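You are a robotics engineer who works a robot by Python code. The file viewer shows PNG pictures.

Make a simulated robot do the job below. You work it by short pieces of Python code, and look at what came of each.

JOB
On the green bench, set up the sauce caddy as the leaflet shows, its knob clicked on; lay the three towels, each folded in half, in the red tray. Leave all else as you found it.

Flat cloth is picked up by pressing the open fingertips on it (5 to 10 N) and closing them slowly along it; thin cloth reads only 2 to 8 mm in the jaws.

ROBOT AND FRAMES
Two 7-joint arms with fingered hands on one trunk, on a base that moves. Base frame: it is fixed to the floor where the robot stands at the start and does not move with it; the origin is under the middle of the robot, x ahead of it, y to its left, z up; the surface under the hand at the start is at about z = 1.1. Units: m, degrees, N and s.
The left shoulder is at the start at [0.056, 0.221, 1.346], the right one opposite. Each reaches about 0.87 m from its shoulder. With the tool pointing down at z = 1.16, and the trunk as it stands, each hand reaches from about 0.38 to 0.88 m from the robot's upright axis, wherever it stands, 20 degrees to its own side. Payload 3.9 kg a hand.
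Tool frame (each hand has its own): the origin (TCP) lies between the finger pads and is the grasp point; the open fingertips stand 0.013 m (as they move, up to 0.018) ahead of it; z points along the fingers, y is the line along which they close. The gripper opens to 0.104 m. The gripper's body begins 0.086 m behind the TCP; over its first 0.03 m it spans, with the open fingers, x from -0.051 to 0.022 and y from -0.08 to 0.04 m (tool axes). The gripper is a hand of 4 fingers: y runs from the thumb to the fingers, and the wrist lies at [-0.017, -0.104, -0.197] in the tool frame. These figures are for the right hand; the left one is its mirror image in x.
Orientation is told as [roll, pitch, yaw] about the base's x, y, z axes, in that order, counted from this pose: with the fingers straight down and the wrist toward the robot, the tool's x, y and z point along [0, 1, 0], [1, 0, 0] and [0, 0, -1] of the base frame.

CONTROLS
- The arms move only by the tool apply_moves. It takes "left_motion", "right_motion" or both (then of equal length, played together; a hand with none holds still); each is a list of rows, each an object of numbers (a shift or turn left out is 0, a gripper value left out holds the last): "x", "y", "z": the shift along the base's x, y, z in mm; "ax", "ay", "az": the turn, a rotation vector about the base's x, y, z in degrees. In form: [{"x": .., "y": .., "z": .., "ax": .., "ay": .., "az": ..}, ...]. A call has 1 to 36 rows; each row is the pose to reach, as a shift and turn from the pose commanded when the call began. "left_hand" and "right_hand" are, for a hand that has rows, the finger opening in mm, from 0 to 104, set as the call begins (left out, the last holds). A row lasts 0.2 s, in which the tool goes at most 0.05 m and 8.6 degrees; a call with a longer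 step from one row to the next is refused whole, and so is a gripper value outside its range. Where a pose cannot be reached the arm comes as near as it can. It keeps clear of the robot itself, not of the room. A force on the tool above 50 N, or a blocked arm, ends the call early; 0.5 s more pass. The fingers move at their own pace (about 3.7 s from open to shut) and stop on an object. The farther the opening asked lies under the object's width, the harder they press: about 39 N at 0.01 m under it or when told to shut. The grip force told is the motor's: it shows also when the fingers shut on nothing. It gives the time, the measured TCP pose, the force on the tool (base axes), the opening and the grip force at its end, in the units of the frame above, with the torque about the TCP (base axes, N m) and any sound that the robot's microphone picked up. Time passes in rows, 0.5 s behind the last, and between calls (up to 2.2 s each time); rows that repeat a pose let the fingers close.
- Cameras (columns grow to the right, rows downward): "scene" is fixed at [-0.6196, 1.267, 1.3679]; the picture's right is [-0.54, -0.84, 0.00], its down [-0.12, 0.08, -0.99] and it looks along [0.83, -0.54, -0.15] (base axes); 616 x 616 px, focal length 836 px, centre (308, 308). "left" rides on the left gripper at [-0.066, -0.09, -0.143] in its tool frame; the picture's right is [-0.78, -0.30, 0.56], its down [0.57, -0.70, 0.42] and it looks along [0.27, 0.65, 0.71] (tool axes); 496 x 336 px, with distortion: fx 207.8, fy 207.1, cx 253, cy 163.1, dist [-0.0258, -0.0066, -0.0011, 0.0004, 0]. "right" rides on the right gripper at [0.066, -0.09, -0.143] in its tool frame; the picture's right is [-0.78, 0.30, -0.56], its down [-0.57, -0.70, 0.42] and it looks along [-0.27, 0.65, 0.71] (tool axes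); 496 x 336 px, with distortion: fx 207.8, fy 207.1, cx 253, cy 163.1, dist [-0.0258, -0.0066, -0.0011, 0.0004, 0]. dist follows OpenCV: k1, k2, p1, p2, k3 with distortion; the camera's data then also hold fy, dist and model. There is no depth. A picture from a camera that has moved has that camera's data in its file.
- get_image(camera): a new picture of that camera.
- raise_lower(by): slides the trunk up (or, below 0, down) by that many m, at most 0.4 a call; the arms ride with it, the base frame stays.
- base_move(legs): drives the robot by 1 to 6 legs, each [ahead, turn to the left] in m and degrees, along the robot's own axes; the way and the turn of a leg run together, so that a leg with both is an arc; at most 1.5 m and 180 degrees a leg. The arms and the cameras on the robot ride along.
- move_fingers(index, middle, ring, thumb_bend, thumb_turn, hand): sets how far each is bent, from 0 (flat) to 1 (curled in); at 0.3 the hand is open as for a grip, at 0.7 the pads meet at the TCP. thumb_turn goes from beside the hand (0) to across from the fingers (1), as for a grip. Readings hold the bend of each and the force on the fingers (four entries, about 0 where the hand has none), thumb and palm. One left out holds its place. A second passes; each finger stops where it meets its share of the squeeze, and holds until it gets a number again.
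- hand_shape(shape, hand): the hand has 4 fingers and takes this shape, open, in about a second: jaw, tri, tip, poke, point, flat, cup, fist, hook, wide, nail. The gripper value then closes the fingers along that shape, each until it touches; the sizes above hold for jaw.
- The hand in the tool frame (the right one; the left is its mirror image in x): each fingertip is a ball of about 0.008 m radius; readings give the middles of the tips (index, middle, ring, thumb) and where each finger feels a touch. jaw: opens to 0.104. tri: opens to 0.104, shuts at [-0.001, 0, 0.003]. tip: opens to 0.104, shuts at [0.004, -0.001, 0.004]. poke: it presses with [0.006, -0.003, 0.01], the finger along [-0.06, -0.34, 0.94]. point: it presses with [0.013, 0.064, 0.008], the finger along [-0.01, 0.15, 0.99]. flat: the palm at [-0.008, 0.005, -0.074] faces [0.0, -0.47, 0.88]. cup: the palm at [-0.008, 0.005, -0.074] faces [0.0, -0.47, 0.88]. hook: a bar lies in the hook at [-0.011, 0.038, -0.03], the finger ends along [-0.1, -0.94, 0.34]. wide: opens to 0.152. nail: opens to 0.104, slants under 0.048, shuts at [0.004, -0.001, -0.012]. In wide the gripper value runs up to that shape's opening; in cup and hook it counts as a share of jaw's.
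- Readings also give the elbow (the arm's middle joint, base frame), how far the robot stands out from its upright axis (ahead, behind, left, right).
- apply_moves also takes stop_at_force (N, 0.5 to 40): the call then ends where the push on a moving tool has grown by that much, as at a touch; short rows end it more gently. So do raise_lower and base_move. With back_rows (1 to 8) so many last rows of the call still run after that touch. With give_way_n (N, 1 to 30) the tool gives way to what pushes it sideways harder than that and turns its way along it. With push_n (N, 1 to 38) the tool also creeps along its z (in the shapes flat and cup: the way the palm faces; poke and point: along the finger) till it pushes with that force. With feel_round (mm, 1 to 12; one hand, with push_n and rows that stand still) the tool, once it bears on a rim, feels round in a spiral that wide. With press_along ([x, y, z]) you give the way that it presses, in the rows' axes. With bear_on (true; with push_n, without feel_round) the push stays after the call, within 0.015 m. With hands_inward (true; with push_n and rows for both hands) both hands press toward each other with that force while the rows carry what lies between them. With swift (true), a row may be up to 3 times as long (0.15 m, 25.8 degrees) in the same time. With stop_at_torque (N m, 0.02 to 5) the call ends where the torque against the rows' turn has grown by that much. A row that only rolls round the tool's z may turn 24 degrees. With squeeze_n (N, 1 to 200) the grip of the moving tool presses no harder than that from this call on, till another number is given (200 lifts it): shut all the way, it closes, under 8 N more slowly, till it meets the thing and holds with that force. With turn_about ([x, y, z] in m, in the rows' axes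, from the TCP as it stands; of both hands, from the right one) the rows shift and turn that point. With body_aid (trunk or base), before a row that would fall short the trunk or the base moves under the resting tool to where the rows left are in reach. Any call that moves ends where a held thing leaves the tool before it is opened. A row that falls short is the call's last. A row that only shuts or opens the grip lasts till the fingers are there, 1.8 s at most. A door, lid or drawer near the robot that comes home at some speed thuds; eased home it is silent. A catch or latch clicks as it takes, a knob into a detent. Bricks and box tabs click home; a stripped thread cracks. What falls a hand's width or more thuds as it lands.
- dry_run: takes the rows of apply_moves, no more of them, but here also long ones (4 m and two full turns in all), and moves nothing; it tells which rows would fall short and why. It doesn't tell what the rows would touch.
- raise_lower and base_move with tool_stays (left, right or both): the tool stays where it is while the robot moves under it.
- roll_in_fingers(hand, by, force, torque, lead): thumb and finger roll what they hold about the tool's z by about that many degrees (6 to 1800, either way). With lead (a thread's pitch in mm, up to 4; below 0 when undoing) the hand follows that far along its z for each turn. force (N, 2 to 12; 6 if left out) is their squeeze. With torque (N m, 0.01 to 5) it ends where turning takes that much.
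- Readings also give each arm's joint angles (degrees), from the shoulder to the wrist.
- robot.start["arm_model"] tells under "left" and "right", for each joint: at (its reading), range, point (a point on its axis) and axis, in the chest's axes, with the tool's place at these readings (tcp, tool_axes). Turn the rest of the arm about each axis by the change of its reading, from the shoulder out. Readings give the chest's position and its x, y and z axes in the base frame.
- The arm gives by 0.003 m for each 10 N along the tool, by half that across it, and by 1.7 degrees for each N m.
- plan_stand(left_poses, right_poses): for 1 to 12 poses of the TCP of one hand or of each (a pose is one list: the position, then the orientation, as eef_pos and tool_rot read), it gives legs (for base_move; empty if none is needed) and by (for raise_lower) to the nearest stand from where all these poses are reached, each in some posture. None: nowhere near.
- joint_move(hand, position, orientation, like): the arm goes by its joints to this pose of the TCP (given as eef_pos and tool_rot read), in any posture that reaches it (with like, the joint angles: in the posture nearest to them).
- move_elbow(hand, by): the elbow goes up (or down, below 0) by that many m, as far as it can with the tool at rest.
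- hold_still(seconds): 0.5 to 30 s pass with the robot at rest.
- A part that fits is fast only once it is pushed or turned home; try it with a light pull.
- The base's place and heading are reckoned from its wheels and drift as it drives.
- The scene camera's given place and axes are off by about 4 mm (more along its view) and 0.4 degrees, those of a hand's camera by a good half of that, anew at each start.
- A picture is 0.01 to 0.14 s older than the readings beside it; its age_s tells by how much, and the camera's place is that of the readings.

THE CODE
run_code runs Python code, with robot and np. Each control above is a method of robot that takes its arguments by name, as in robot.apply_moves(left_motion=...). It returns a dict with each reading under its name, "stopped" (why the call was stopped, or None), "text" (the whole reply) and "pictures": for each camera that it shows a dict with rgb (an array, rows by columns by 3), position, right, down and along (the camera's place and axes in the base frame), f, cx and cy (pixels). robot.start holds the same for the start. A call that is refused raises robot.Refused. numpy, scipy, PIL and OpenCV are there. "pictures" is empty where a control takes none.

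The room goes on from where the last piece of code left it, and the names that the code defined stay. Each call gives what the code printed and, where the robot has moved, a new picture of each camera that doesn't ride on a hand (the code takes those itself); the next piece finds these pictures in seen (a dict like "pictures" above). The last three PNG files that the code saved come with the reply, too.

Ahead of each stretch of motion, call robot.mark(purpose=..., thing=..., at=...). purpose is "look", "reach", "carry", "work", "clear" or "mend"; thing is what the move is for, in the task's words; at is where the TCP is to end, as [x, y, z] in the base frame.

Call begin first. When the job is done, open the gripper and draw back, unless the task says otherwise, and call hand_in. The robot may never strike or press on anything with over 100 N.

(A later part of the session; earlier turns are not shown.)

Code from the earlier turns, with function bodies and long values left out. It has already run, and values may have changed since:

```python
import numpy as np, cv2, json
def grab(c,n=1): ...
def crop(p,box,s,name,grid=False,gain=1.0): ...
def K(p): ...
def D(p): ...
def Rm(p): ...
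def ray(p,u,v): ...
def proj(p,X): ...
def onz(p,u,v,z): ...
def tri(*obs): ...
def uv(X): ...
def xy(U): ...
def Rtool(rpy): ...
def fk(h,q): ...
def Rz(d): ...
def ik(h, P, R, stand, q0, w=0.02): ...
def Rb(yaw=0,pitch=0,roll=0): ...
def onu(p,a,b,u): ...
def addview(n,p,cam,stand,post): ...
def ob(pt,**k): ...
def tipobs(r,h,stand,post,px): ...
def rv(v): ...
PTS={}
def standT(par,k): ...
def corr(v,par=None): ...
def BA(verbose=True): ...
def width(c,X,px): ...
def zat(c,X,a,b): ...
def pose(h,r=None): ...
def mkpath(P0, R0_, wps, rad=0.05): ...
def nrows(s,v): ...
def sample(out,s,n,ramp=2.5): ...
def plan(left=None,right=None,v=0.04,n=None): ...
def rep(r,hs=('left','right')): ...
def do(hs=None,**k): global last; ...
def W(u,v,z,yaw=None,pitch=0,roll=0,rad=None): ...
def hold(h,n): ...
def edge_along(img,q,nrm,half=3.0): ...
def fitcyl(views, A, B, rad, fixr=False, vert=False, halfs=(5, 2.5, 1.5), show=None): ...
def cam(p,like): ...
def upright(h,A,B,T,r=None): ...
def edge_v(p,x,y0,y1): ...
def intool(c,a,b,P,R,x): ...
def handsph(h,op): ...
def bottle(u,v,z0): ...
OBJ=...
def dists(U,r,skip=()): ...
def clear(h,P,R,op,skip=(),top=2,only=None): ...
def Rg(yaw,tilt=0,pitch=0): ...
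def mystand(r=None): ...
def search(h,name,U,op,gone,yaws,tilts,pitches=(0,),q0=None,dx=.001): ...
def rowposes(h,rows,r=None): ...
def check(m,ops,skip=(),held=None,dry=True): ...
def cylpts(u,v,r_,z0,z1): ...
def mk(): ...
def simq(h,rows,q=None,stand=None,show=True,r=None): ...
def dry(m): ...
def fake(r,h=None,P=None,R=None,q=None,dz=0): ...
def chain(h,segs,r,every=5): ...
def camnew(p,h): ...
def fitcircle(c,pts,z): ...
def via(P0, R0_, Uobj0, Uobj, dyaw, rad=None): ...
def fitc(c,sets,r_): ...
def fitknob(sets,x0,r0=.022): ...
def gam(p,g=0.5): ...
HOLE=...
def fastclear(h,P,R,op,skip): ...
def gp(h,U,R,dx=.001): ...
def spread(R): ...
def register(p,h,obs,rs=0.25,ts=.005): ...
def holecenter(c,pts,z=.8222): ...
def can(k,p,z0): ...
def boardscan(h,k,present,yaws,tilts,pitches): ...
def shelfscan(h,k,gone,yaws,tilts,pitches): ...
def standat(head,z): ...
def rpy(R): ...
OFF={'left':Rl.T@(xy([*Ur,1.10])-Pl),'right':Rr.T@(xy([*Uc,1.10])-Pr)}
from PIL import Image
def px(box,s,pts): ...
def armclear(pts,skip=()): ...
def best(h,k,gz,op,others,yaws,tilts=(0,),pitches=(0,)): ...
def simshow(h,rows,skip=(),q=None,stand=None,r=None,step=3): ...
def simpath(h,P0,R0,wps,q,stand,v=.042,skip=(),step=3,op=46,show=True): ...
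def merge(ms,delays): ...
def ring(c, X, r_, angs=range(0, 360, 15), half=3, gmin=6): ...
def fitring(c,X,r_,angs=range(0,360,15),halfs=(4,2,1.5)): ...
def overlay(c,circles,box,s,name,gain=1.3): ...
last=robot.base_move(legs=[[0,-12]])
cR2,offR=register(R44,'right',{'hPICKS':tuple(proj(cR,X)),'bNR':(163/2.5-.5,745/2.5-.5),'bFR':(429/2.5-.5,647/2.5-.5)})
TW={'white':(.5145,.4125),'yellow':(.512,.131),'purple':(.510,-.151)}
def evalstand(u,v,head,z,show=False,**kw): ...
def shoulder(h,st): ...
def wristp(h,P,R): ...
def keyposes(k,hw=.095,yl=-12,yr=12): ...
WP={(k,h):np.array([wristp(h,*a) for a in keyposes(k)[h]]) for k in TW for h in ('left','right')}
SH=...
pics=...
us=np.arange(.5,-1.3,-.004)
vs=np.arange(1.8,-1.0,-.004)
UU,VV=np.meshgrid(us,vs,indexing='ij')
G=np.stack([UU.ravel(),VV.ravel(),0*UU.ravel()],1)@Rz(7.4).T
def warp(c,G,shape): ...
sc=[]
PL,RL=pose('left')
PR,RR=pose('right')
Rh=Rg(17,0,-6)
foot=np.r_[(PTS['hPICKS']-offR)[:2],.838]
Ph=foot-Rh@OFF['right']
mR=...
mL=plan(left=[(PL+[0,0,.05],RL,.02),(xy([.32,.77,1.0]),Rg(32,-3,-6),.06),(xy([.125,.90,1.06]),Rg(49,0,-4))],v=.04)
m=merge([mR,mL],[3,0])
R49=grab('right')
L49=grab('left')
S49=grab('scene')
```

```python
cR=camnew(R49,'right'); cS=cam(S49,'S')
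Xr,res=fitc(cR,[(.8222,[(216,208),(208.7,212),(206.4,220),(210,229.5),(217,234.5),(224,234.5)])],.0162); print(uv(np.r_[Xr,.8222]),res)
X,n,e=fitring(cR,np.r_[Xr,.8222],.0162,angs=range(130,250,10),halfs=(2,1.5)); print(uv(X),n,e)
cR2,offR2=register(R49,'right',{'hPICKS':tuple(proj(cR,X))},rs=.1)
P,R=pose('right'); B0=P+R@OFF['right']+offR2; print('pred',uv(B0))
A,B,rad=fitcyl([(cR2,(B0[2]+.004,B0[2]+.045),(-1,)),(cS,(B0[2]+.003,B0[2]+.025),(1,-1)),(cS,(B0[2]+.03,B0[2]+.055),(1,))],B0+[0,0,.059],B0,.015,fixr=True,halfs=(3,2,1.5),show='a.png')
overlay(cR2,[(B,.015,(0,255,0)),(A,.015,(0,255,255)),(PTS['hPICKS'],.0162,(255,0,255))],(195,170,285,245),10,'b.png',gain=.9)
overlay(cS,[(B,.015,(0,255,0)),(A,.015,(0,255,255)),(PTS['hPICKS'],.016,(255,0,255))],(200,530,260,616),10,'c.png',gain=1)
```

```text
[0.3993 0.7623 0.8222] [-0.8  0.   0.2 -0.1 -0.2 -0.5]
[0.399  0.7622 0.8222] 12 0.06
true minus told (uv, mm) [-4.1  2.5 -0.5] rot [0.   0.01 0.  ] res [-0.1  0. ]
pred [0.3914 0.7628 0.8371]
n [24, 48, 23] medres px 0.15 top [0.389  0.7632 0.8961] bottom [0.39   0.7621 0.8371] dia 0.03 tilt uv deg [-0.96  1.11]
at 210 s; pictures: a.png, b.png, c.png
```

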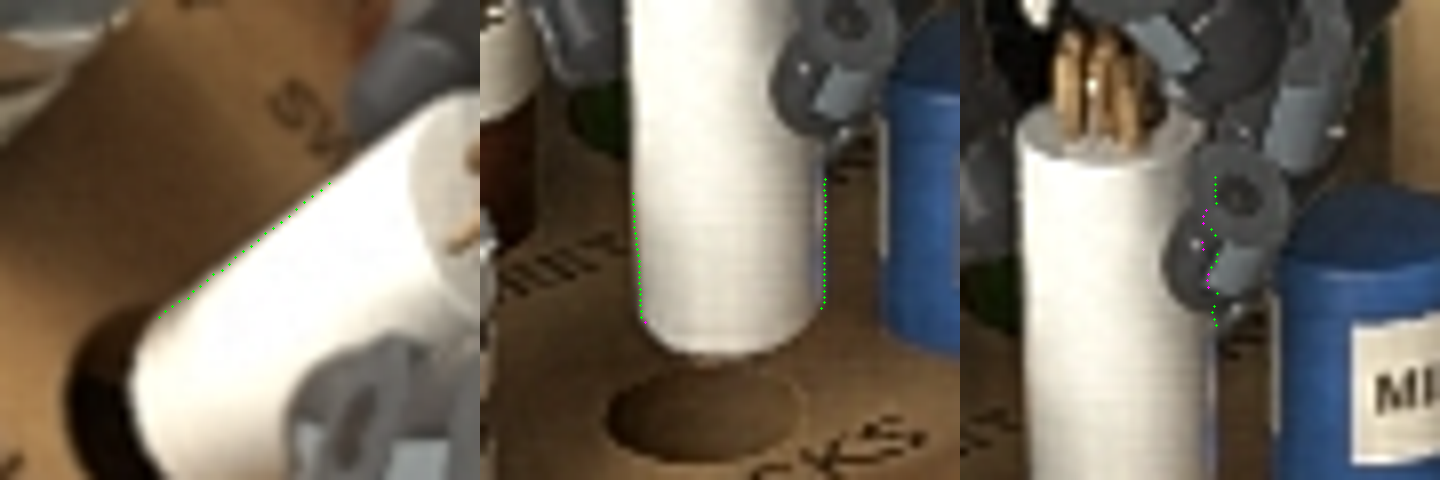

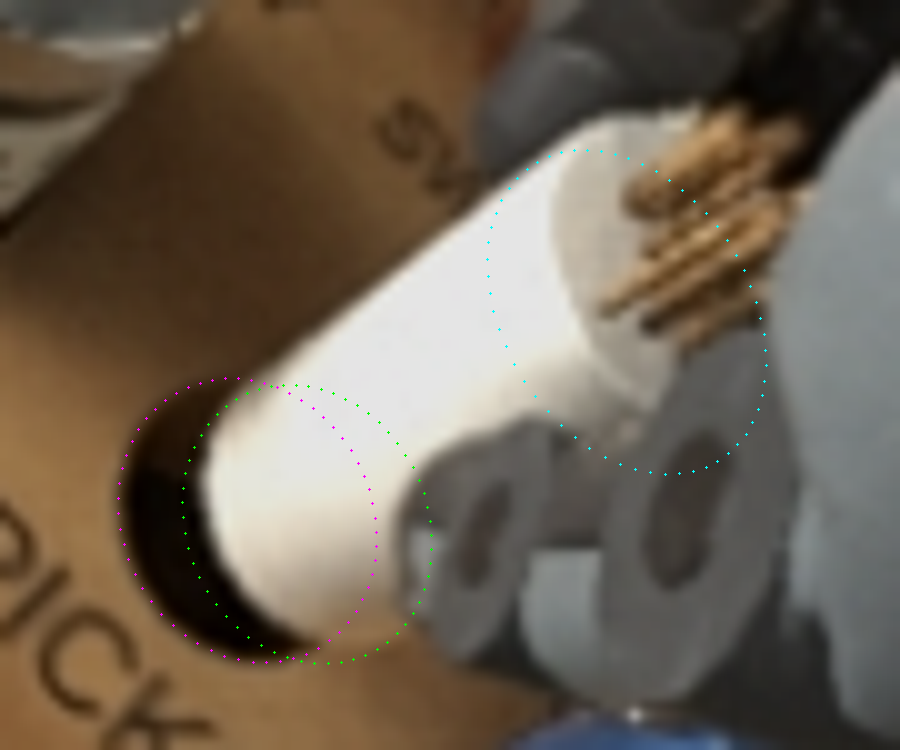

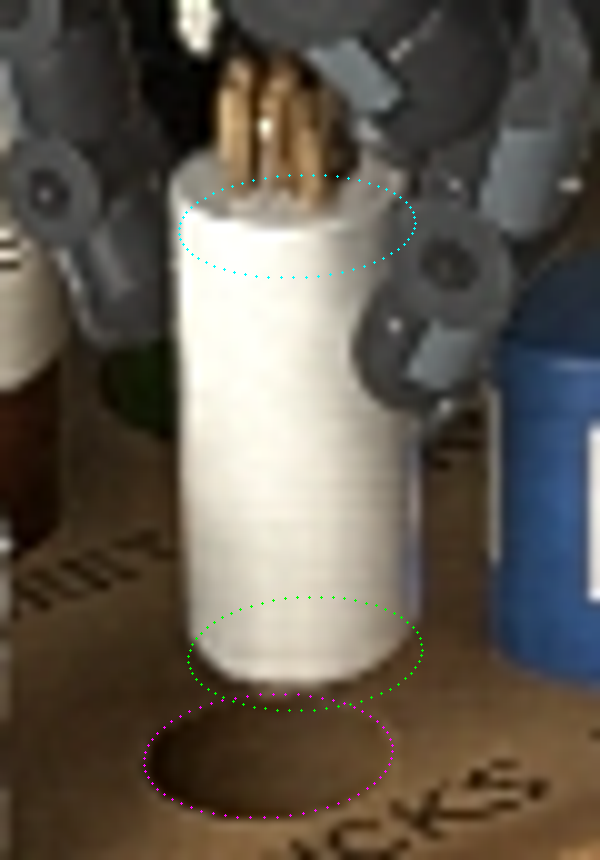

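```python
B1=np.r_[B[:2],.840]; A1=np.r_[A[:2],.902]
A,B,rad=fitcyl([(cR2,(.844,.885),(-1,)),(cS,(.844,.862),(1,-1)),(cS,(.865,.899),(-1,))],A1,B1,.015,fixr=True,halfs=(2,1.5),show='a.png')
overlay(cR2,[(B,.015,(0,255,0)),(A,.015,(0,255,255)),(PTS['hPICKS'],.0162,(255,0,255))],(195,170,285,245),10,'b.png',gain=.9)
overlay(cS,[(B,.015,(0,255,0)),(A,.015,(0,255,255)),(PTS['hPICKS'],.016,(255,0,255))],(200,530,260,616),10,'c.png',gain=1)
```

```text
n [24, 48, 24] medres px 0.1 top [0.39   0.7633 0.902 ] bottom [0.3897 0.7621 0.84  ] dia 0.03 tilt uv deg [0.32 1.06]
at 210 s; pictures: a.png, b.png, c.png
```

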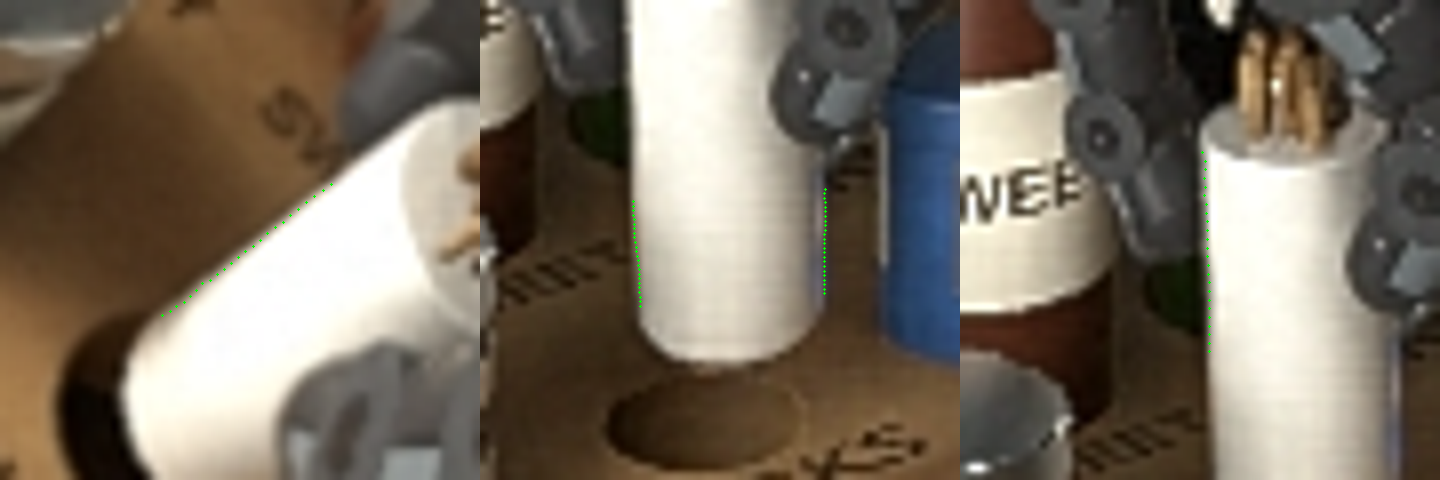

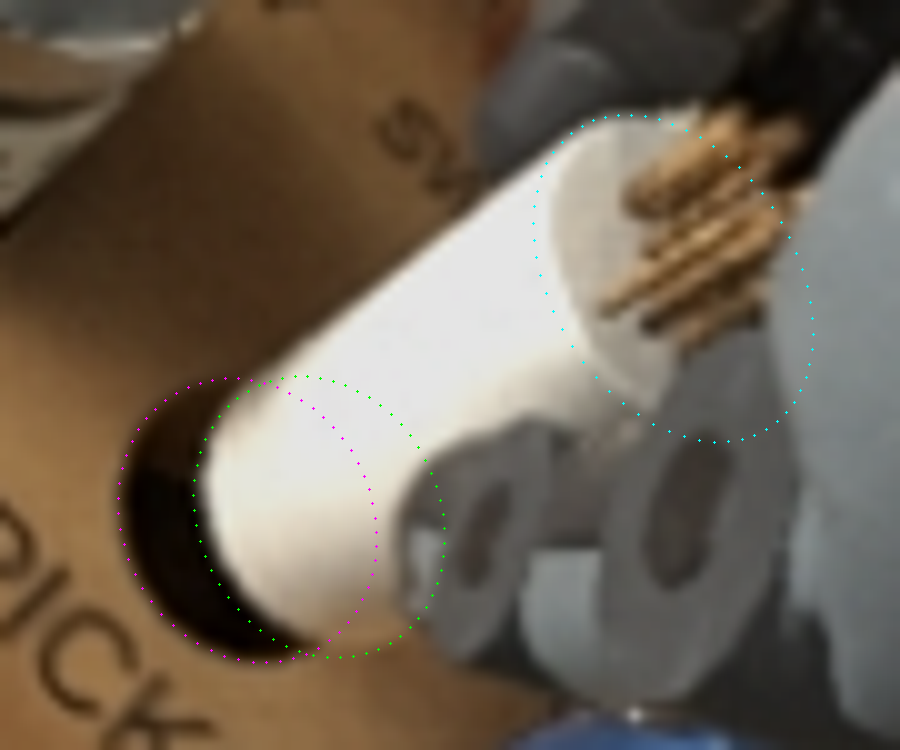

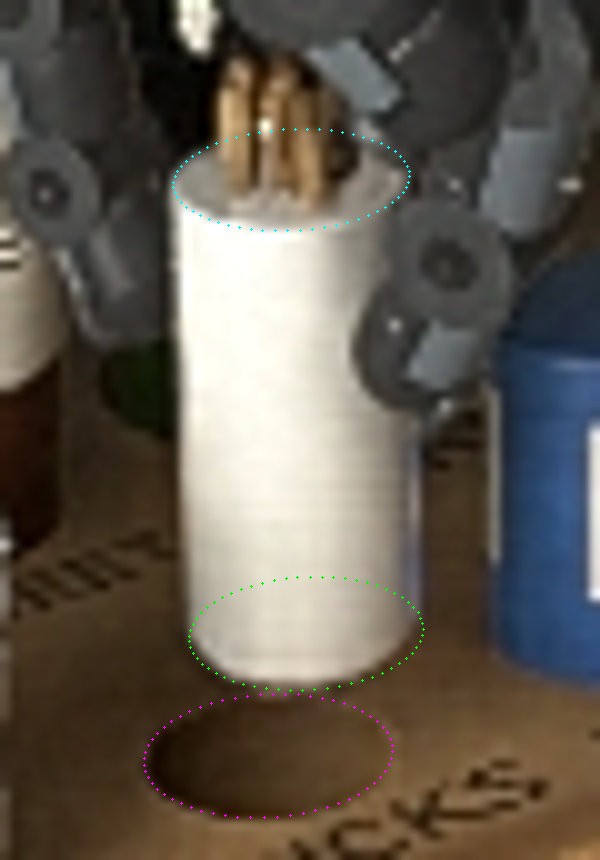

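```python
B=xy([.3899,.7622,.8405]); A=xy([.3903,.7633,.9025])
Pn,Rn=upright('right',A,B,PTS['hPICKS']); print(uv(Pn),rpy(Rn),clear('right',Pn+[0,0,.793]+offR2,Rn,38,('picks',),top=4))
m=plan(right=[(Pn+[0,0,.829],Rn,.002),(Pn+[0,0,.786],Rn)],v=.005)
robot.mark(purpose='carry',thing='PICKS cup',at=(Pn+[0,0,.793]).tolist())
do(**m,stop_at_force=4)
print('foot z',pose('right')[0][2]-Pn[2])
S50=grab('scene'); R50=grab('right'); crop(S50,(170,500,300,616),7,'c.png',gain=1.2); crop(R50,(130,110,330,336),4,'a.png')
```

```text
[0.3992 0.7626 0.0502] [0.87, -6.85, 24.4] [(7.5, 'board', 'thumb'), (10.7, 'sweet', 'middle'), (21.5, 'herb', 'ring'), (22.0, 'chili', 'index')]
t 213.0 stopped: stopped in row 14 (right hand): the force on the tool changed by as much as was asked; the commanded pose now lies on the row's line, as far along as the tool got
right joints allow a turn about the tool's z of: [20.0, -80.0]
stopped in row 14 (right hand): the force on the tool changed by as much as was asked; the commanded pose now lies on the row's line, as far along as the tool got
right uv [0.399  0.7631 0.8432] rot [0.9, -6.7, 24.4] F [-0.1, 0.5, 0.4] T [-0.02, -0.01, -0.01] gap 0.0229 grip 9.5 ff [5.3, 4.1, 0.0, 0.1, 9.3, 0.0]
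   q [53.8, 1.8, -80.2, 58.9, 10.9, -78.0, 106.0] elbow [0.33 0.37 1.11] tips [[0.0076, 0.0175, 0.0038], [-0.011, 0.0187, 0.0035], [-0.0298, 0.0114, -0.0001], [-0.0007, -0.0213, 0.003]]
chest [-0.0491, 0.3028, 1.2823]
foot z 0.7930006467318572
at 213 s; pictures: scene, c.png, a.png
```

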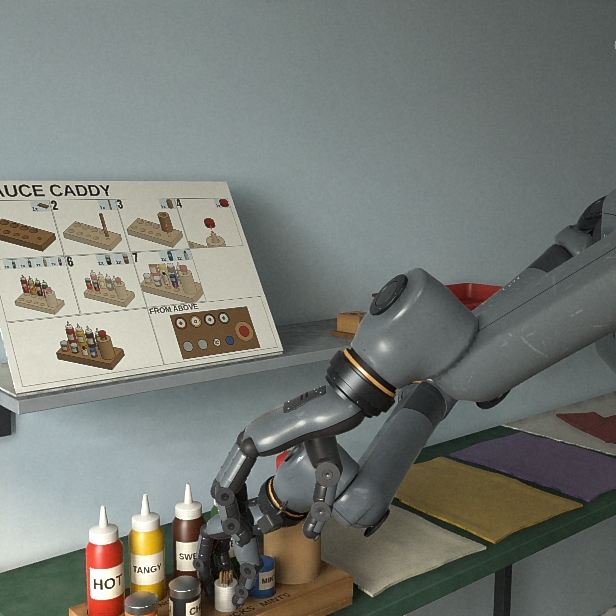

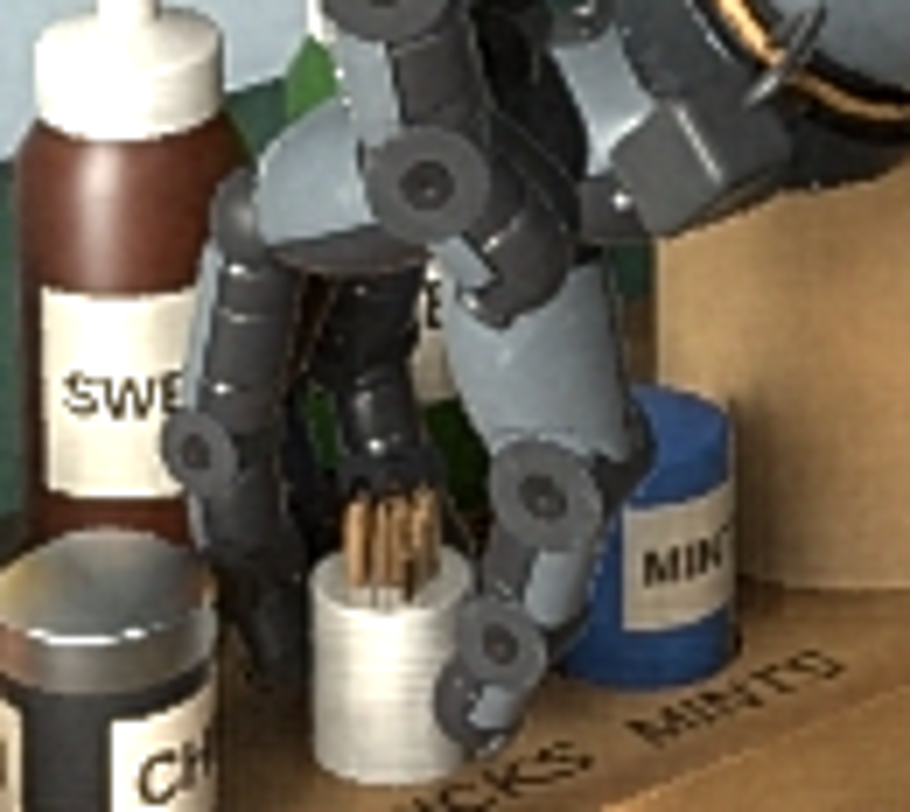

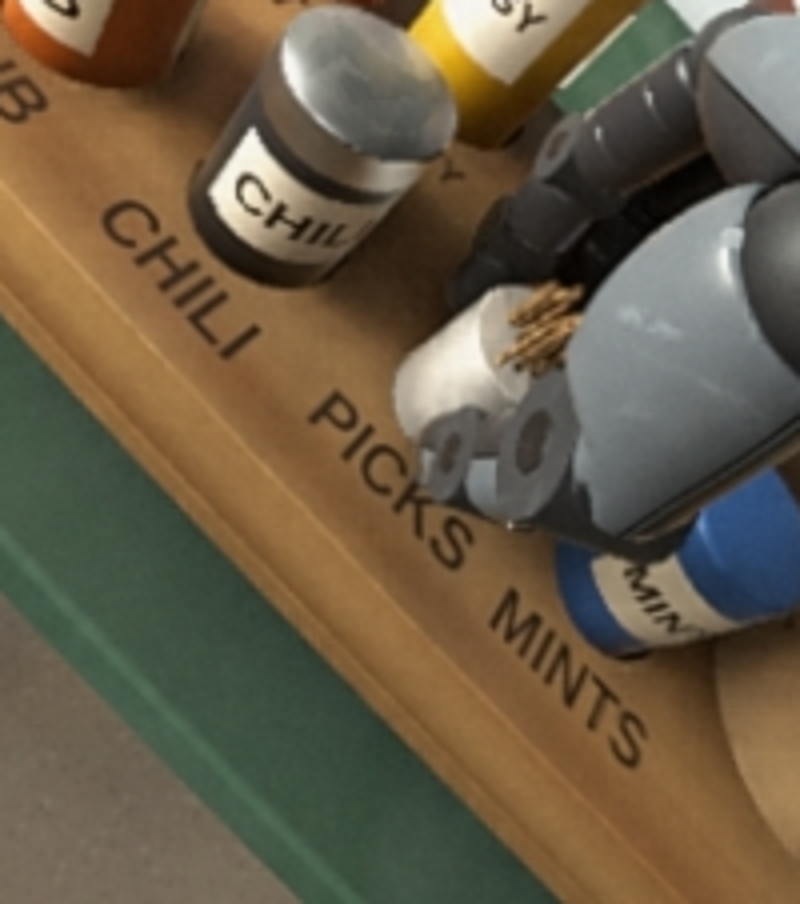

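```python
OBJ['picks']=[(*HOLE['picks'],.015,.792,.856),(*HOLE['picks'],.0095,.792,.872)]
P,R=pose('right')
m=plan(right=[(P+[0,0,.06],R,.02),(xy([.335,.755,1.0]),Rg(35,0,-5),.06),(xy([.255,.735,1.05]),Rg(58,0,-4))],v=.04)
check(m,{'right':39}); simshow('right',m['right_motion'])
robot.mark(purpose='clear',thing='PICKS cup',at=xy([.255,.735,1.05]).tolist())
do(**hold('right',1),right_hand=39)
do(**m)
R51=grab('right'); L51=grab('left'); S51=grab('scene')
Image.fromarray(R51['rgb']).resize((992,672),Image.BICUBIC).save('a.png'); Image.fromarray(L51['rgb']).resize((992,672),Image.BICUBIC).save('b.png')
```

```text
right 10 rows; clearance [(0, -0.4, 'picks', 'thumb'), (1, 5.1, 'picks', 'thumb'), (2, 24.0, 'sweet', 'middle')]
hand-hand min 0.049
every row is in reach
    (0, [54, 2, -79, 60, 11, -79, 105], np.float64(0.0), [0.34, 0.37, 1.11], (66, 'post'), [0.399, 0.763, 0.851])
    (3, [51, 6, -67, 80, 5, -90, 90], np.float64(0.0), [0.35, 0.35, 1.1], (121, 'post'), [0.37, 0.759, 0.947])
    (6, [46, 5, -61, 98, 5, -95, 69], np.float64(0.0), [0.34, 0.34, 1.09], (133, 'shelf'), [0.298, 0.746, 1.023])
    (9, [45, 4, -60, 105, 7, -95, 59], np.float64(0.0), [0.33, 0.34, 1.08], (141, 'shelf'), [0.255, 0.735, 1.05])
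    (9, [45, 4, -60, 105, 7, -95, 59], np.float64(0.0), [0.33, 0.34, 1.08], (141, 'shelf'), [0.255, 0.735, 1.05])
   worst arm ((66, 'post'), 0) max err 0.0
t 214.4 stopped: None
right joints allow a turn about the tool's z of: [20.0, -80.0]
right uv [0.3991 0.7632 0.8427] rot [0.9, -6.7, 24.5] F [0.3, 0.2, -0.2] T [-0.02, 0.03, 0.01] gap 0.0384 grip 0.1 ff [0.0, 0.1, 0.0, 0.1, 0.0, 0.0]
   q [53.8, 1.8, -80.2, 58.9, 10.8, -77.9, 106.0] elbow [0.33 0.37 1.11] tips [[0.0089, 0.0276, 0.0045], [-0.0106, 0.0272, 0.0045], [-0.0315, 0.0275, 0.0003], [0.0, -0.0292, 0.0031]]
chest [-0.0489, 0.3031, 1.2824]
t 216.8 stopped: None
right joints allow a turn about the tool's z of: [40.0, -180.0]
right uv [0.2553 0.7343 1.0495] rot [-0.3, -4.1, 65.4] F [0.2, 0.4, -0.1] T [-0.04, 0.03, 0.01] gap 0.0389 grip 0.1 ff [0.0, 0.0, 0.1, 0.0, 0.0, 0.0]
   q [60.4, 16.1, -70.1, 109.2, 22.7, -90.8, 75.5] elbow [0.4  0.35 1.15] tips [[0.0089, 0.0276, 0.0045], [-0.0106, 0.0272, 0.0045], [-0.0315, 0.0275, 0.0003], [0.0, -0.0292, 0.0031]]
chest [-0.0488, 0.303, 1.2821]
at 217 s; pictures: scene, a.png, b.png
```

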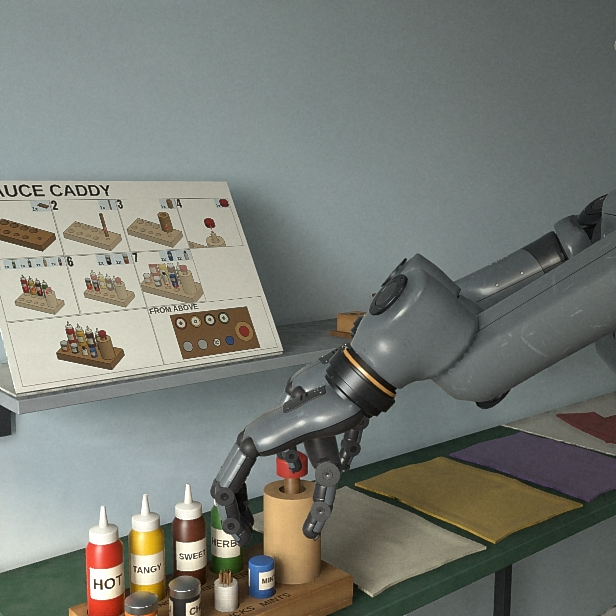

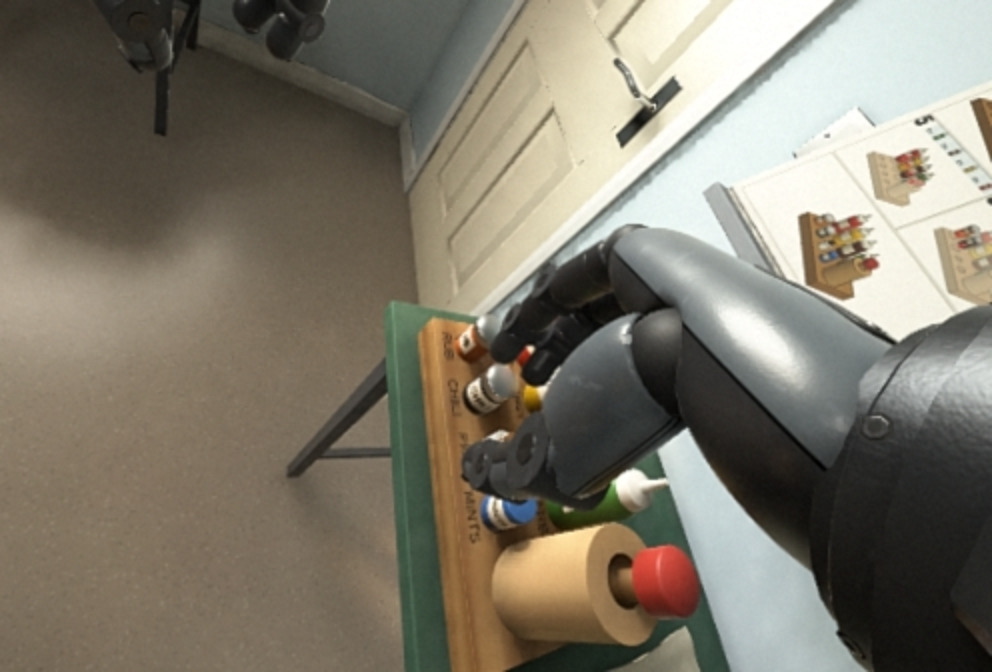

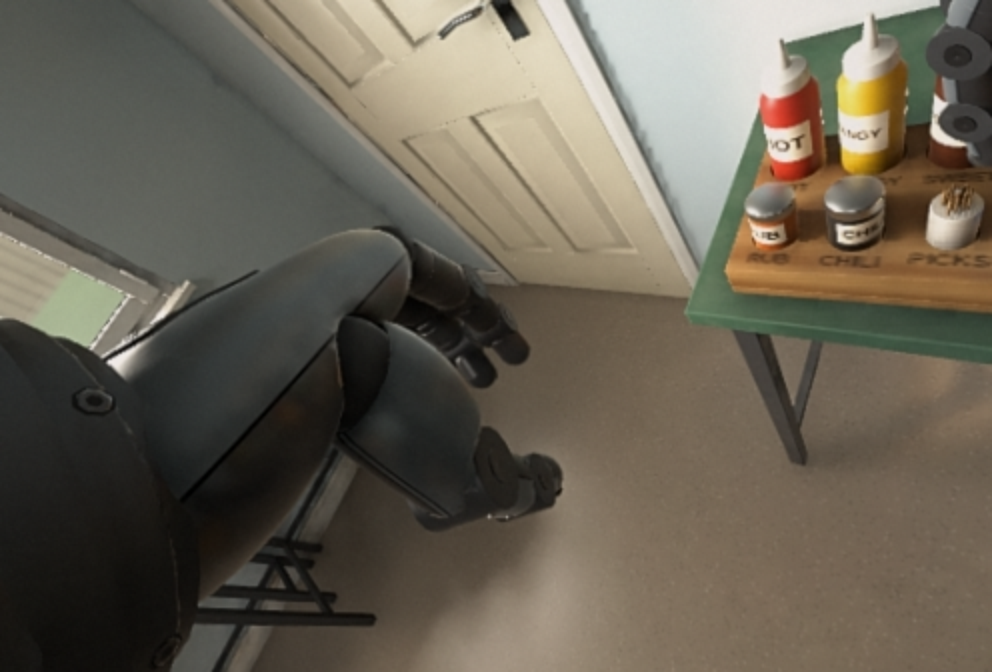

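```python
st0=mystand(); c0=np.r_[last['robot x, y, heading'][:2],0]; h0=last['robot x, y, heading'][2]
def moved(c,hd,dz):
    o={}
    for h in ('left','right'):
        P,R=pose(h); o[h]=(c+Rz(hd-h0)@(P-c0)+[0,0,dz],Rz(hd-h0)@R)
    return o
dvec=lambda a: np.array([np.cos(np.radians(a)),np.sin(np.radians(a)),0])
c1=c0-.2*dvec(h0); h1=h0-43; c2=c1+.105*dvec(h1); print(uv(c1),uv(c2),h1-7.4)
for nm,c,hd in [('start',c0,h0),('back',c1,h0)]+[('turn',c1,h0-a) for a in range(8,44,7)]+[('fwd',c1+d*dvec(h1),h1) for d in (.05,.105,.125)]:
    o=moved(c,hd,-.06); print(nm,[(uv(o[h][0]).round(3).tolist(),fastclear(h,*o[h],43,())) for h in o])
```

```text
[-0.1659  0.1837  0.    ] [-0.0611  0.1766  0.    ] -3.9000000000000004
start [([0.124, 0.9, 1.0], (249.8, 'rub', 'index')), ([0.255, 0.734, 0.99], (119.1, 'roll', 'ring'))]
back [([-0.031, 0.774, 1.0], (378.6, 'bench', 'index')), ([0.1, 0.608, 0.99], (226.7, 'roll', 'ring'))]
turn [([0.05, 0.749, 1.0], (314.5, 'bench', 'index')), ([0.157, 0.567, 0.989], (180.4, 'roll', 'ring'))]
turn [([0.117, 0.719, 1.0], (241.0, 'roll', 'index')), ([0.201, 0.525, 0.99], (162.3, 'roll', 'ring'))]
turn [([0.18, 0.68, 1.0], (171.8, 'roll', 'index')), ([0.24, 0.478, 0.99], (163.0, 'post', 'middle'))]
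turn [([0.238, 0.634, 1.0], (113.9, 'roll', 'index')), ([0.273, 0.426, 0.99], (181.4, 'roll', 'index'))]
turn [([0.29, 0.582, 1.0], (70.0, 'post', 'middle')), ([0.299, 0.371, 0.989], (176.0, 'shelf', 'ring'))]
turn [([0.335, 0.523, 1.0], (58.3, 'post', 'ring')), ([0.318, 0.313, 0.99], (160.0, 'shelf', 'ring'))]
fwd [([0.385, 0.52, 1.0], (45.5, 'post', 'ring')), ([0.368, 0.309, 0.99], (112.6, 'shelf', 'ring'))]
fwd [([0.44, 0.516, 1.0], (47.9, 'shelf', 'middle')), ([0.423, 0.306, 0.99], (63.3, 'shelf', 'ring'))]
fwd [([0.46, 0.515, 1.0], (30.0, 'shelf', 'middle')), ([0.443, 0.304, 0.99], (45.8, 'shelf', 'ring'))]
at 217 s; pictures: none, as the robot has not moved
```

```python
o=moved(c1+.105*dvec(h0-45),h0-45,-.06)
robot.mark(purpose='reach',thing='white towel',at=o['right'][0].tolist())
last=robot.raise_lower(by=-0.06)
last=robot.base_move(legs=[[-.2,0],[0,-45],[.105,0]]); rep(last); print(last['robot x, y, heading'],uv(np.r_[last['robot x, y, heading'][:2],0]))
R52=grab('right'); L52=grab('left'); S52=grab('scene')
Image.fromarray(R52['rgb']).resize((1488,1008),Image.BICUBIC).save('a.png'); Image.fromarray(L52['rgb']).resize((1488,1008),Image.BICUBIC).save('b.png')
```

```text
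t 222.9 stopped: None

left uv [0.4461 0.4992 0.9991] rot [0.0, -4.3, 12.4] F [-0.2, 0.1, -0.1] T [-0.03, -0.02, -0.02] gap 0.0428 grip 0.0 ff [0.1, 0.0, 0.1, 0.0, 0.0, 0.1]
   q [51.6, 119.4, -79.5, 139.6, 36.8, -35.6, 82.0] elbow [0.04 0.65 1.34] tips [[-0.0095, 0.0294, 0.0041], [0.0109, 0.0298, 0.0042], [0.0312, 0.0291, 0.0002], [0.0009, -0.0301, 0.0028]]
right uv [0.4262 0.2891 0.9882] rot [-0.3, -3.9, 21.4] F [0.2, 0.3, -0.1] T [-0.04, 0.02, -0.02] gap 0.0389 grip 0.1 ff [0.0, 0.1, 0.0, 0.0, 0.0, 0.0]
   q [60.5, 16.1, -70.2, 109.2, 22.9, -90.8, 75.7] elbow [ 0.26 -0.09  1.09] tips [[0.0089, 0.0276, 0.0045], [-0.0106, 0.0272, 0.0045], [-0.0315, 0.0275, 0.0003], [0.0, -0.0292, 0.0031]]
chest [-0.082, 0.1558, 1.2221]
[-0.081, 0.154, 2.6] [-0.0605  0.1631  0.    ]
at 223 s; pictures: scene, a.png, b.png
```

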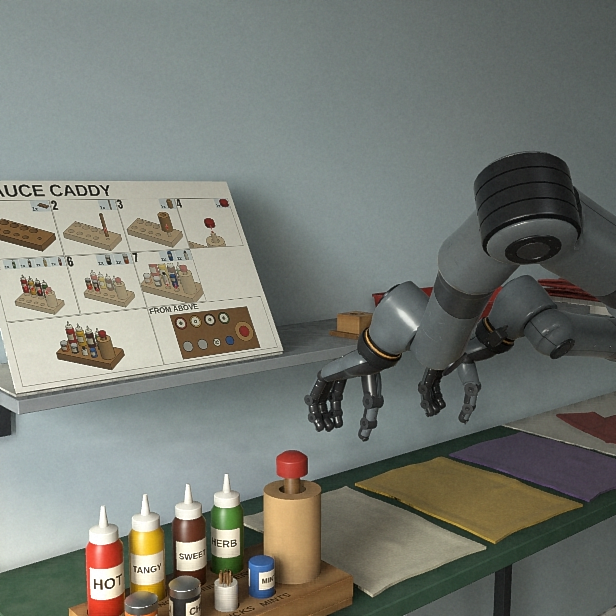

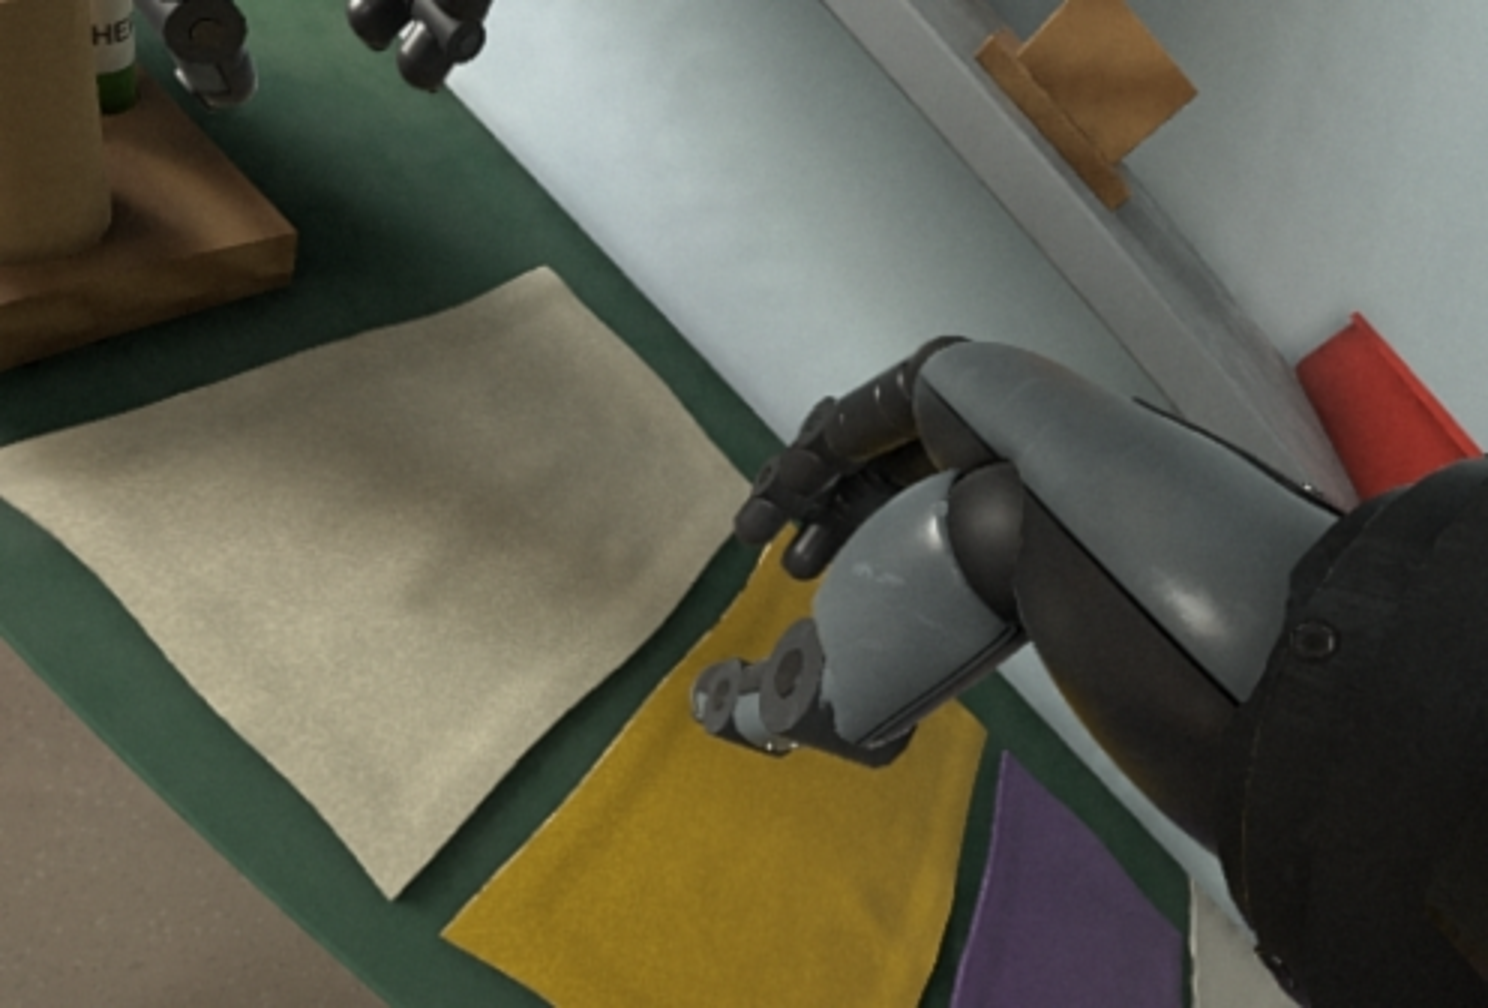

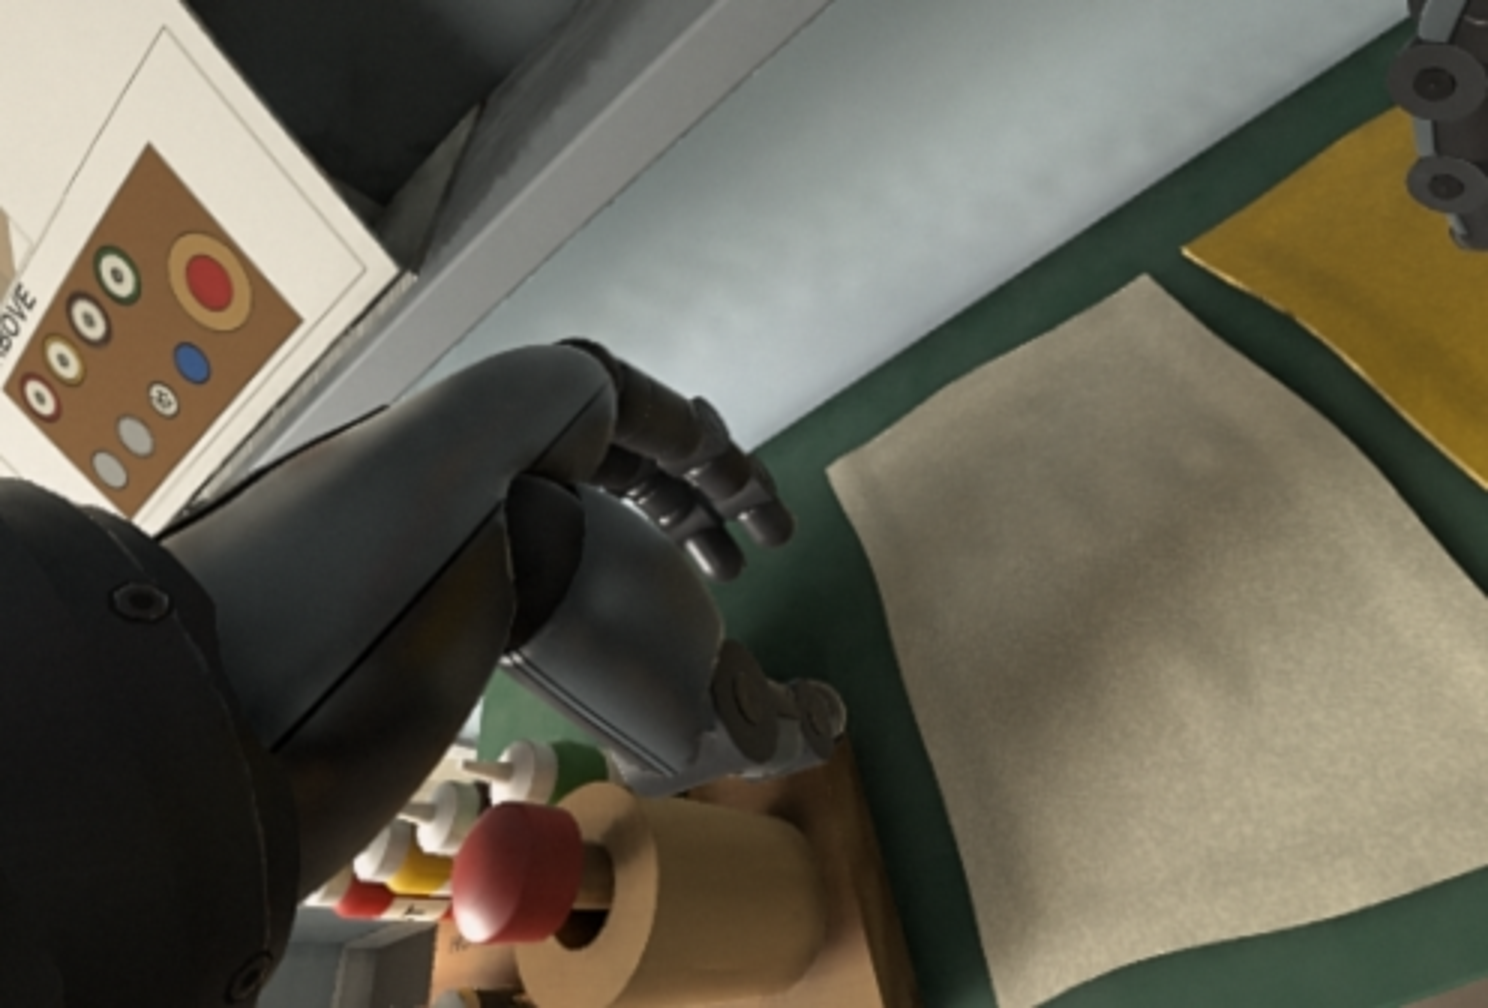

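```python
f3=lambda x,y:(x/3-.5,y/3-.5)
cR2,offR=register(R52,'right',{'wFL':f3(546,265),'wNR':f3(393,900),'yNL':f3(441,935),'yFR':f3(986,735),'pFL':f3(1005,750),'bFR':f3(297,232)},rs=.5,ts=.02)
cL2,offL=register(L52,'left',{'wFL':f3(825,468),'wFR':f3(1146,273),'yFL':f3(1181,249),'bFR':f3(838,725),'leafBR':f3(412,274)},rs=.5,ts=.02)
def topview(c,u0,u1,v0,v1,z,res=.0005):
    us=np.arange(u1,u0,-res); vs=np.arange(v1,v0,-res); UU,VV=np.meshgrid(us,vs,indexing='ij')
    G=np.stack([UU.ravel(),VV.ravel(),0*UU.ravel()+z],1)@Rz(7.4).T; im,ok=warp(c,G,UU.shape); im=np.ascontiguousarray(im)
    for u in np.arange(np.ceil(u0*20)/20,u1,.05):
        for v in np.arange(np.ceil(v0*20)/20,v1,.05): cv2.drawMarker(im,(int((v1-v)/res),int((u1-u)/res)),(0,255,255),cv2.MARKER_CROSS,6)
        cv2.putText(im,'%.2f'%u,(2,int((u1-u)/res)-3),0,.45,(255,255,0))
    for v in np.arange(np.ceil(v0*20)/20,v1,.05): cv2.putText(im,'%.2f'%v,(int((v1-v)/res)-15,12),0,.45,(255,255,0))
    return im
cS=cam(S52,'S')
Image.fromarray(np.hstack([topview(c,.31,.73,.24,.59,.782,.0006) for c in (cL2,cR2,cS)])).save('a.png')
print({k:uv(v).round(4).tolist() for k,v in PTS.items() if k[0] in 'wyp' and k[1] in 'FN'})
```

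```text
true minus told (uv, mm) [ 1.5  3.  -1.2] rot [-0.1   0.19 -0.09] res [ 0.2  0.3 -0.9  0.6  0.4 -0.3  0.  -1.2 -0.1  0.3  0.5 -0. ]
true minus told (uv, mm) [ 20.8   7.2 -10.3] rot [-2.5   3.04 -4.5 ] res [ 0.9  5.4  1.3  0.   0.7 -0.2 -1.  -4.2 -0.8  0.1]
{'wFR': [0.68, 0.2816, 0.7844], 'wNR': [0.3379, 0.294, 0.7822], 'wNL': [0.3442, 0.5485, 0.7816], 'wFL': [0.6877, 0.5359, 0.782], 'yFL': [0.683, 0.2559, 0.7822], 'yFR': [0.6791, 0.002, 0.7825], 'yNL': [0.3414, 0.2674, 0.7809], 'yNR': [0.3359, 0.0124, 0.7816], 'pNL': [0.3393, -0.0135, 0.7816], 'pFL': [0.6808, -0.0253, 0.7805]}
at 223 s; pictures: a.png
```

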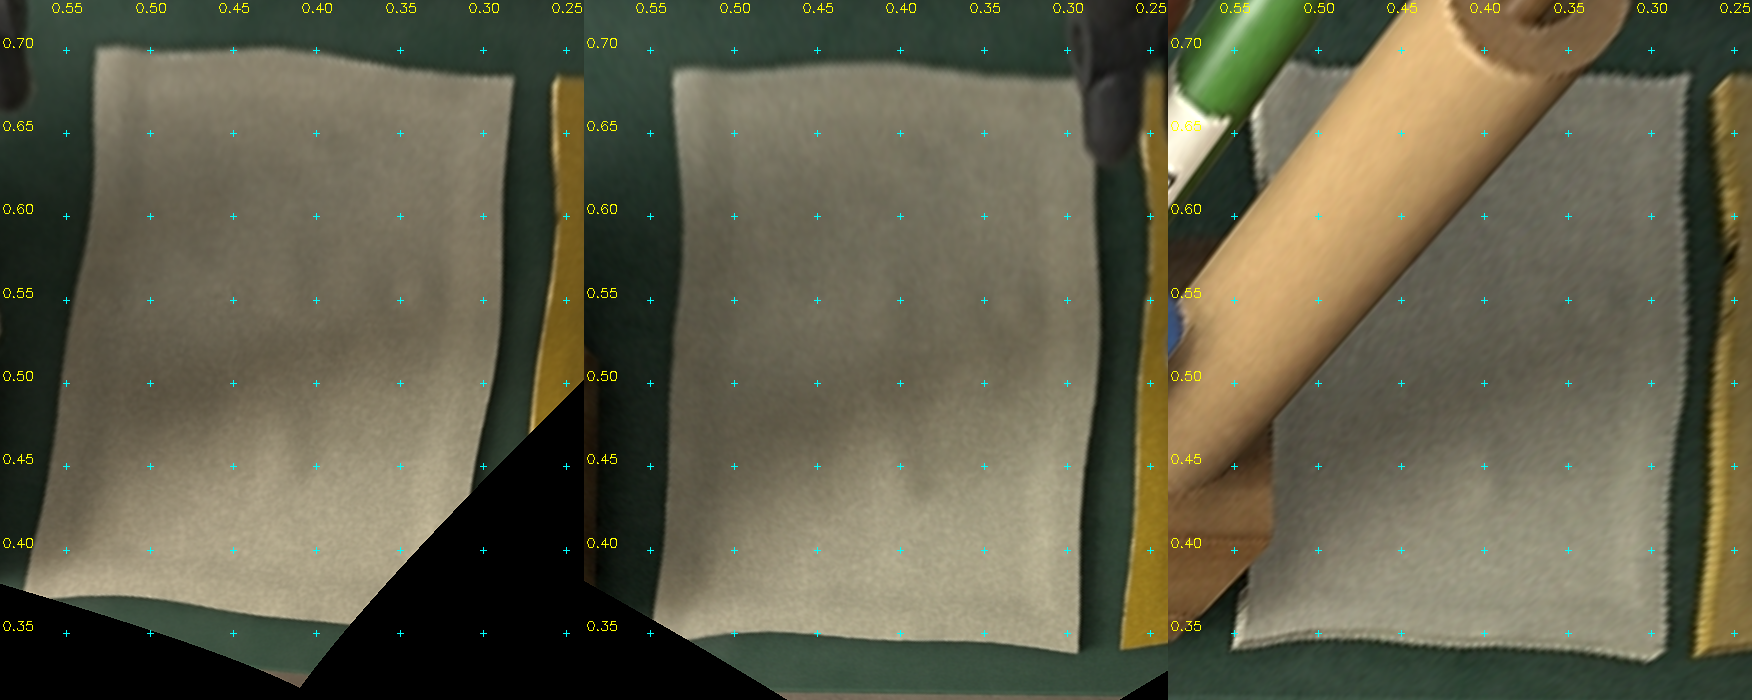

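```python
cL2,offL=register(L52,'left',{'wFL':f3(825,468),'wFR':f3(1146,273),'yFL':f3(1181,249),'leafBR':f3(412,274)},rs=.3,ts=.02)
OFS={'left':offL*[1,1,0],'right':offR*[1,1,0]}
HW=.09; TILT={'left':0,'right':0}
for t in (5,-5): print(t,uv(Rg(0,t)@np.array([0,0,-.2])).round(3))
def pair(U,yaw=0,pitch=0,hw=None,tl=None,rad=None):
    hw=hw or HW; tl=tl or TILT; o={}
    Rq=Rg(yaw,0,pitch)@Rg(0).T   # common turn of the pair
    for h,s in (('left',1),('right',-1)):
        P=xy(U)+Rq@xy([0,s*hw,0])-OFS[h]; R=Rq@Rg(0,tl[h]); o[h]=(P,R) if rad is None else (P,R,rad)
    return o
def pairplan(L,v=.03,n=None): return plan(left=[a['left'] for a in L],right=[a['right'] for a in L],v=v,n=n)
```

```text
true minus told (uv, mm) [-4.   1.5 -0.4] rot [0.17 0.34 0.17] res [ 1.   0.3 -0.3  0.1 -0.2  0.1 -0.2 -0.3]
5 [ 0.    -0.017  0.199]
-5 [-0.     0.017  0.199]
at 223 s; pictures: none, as the robot has not moved
```

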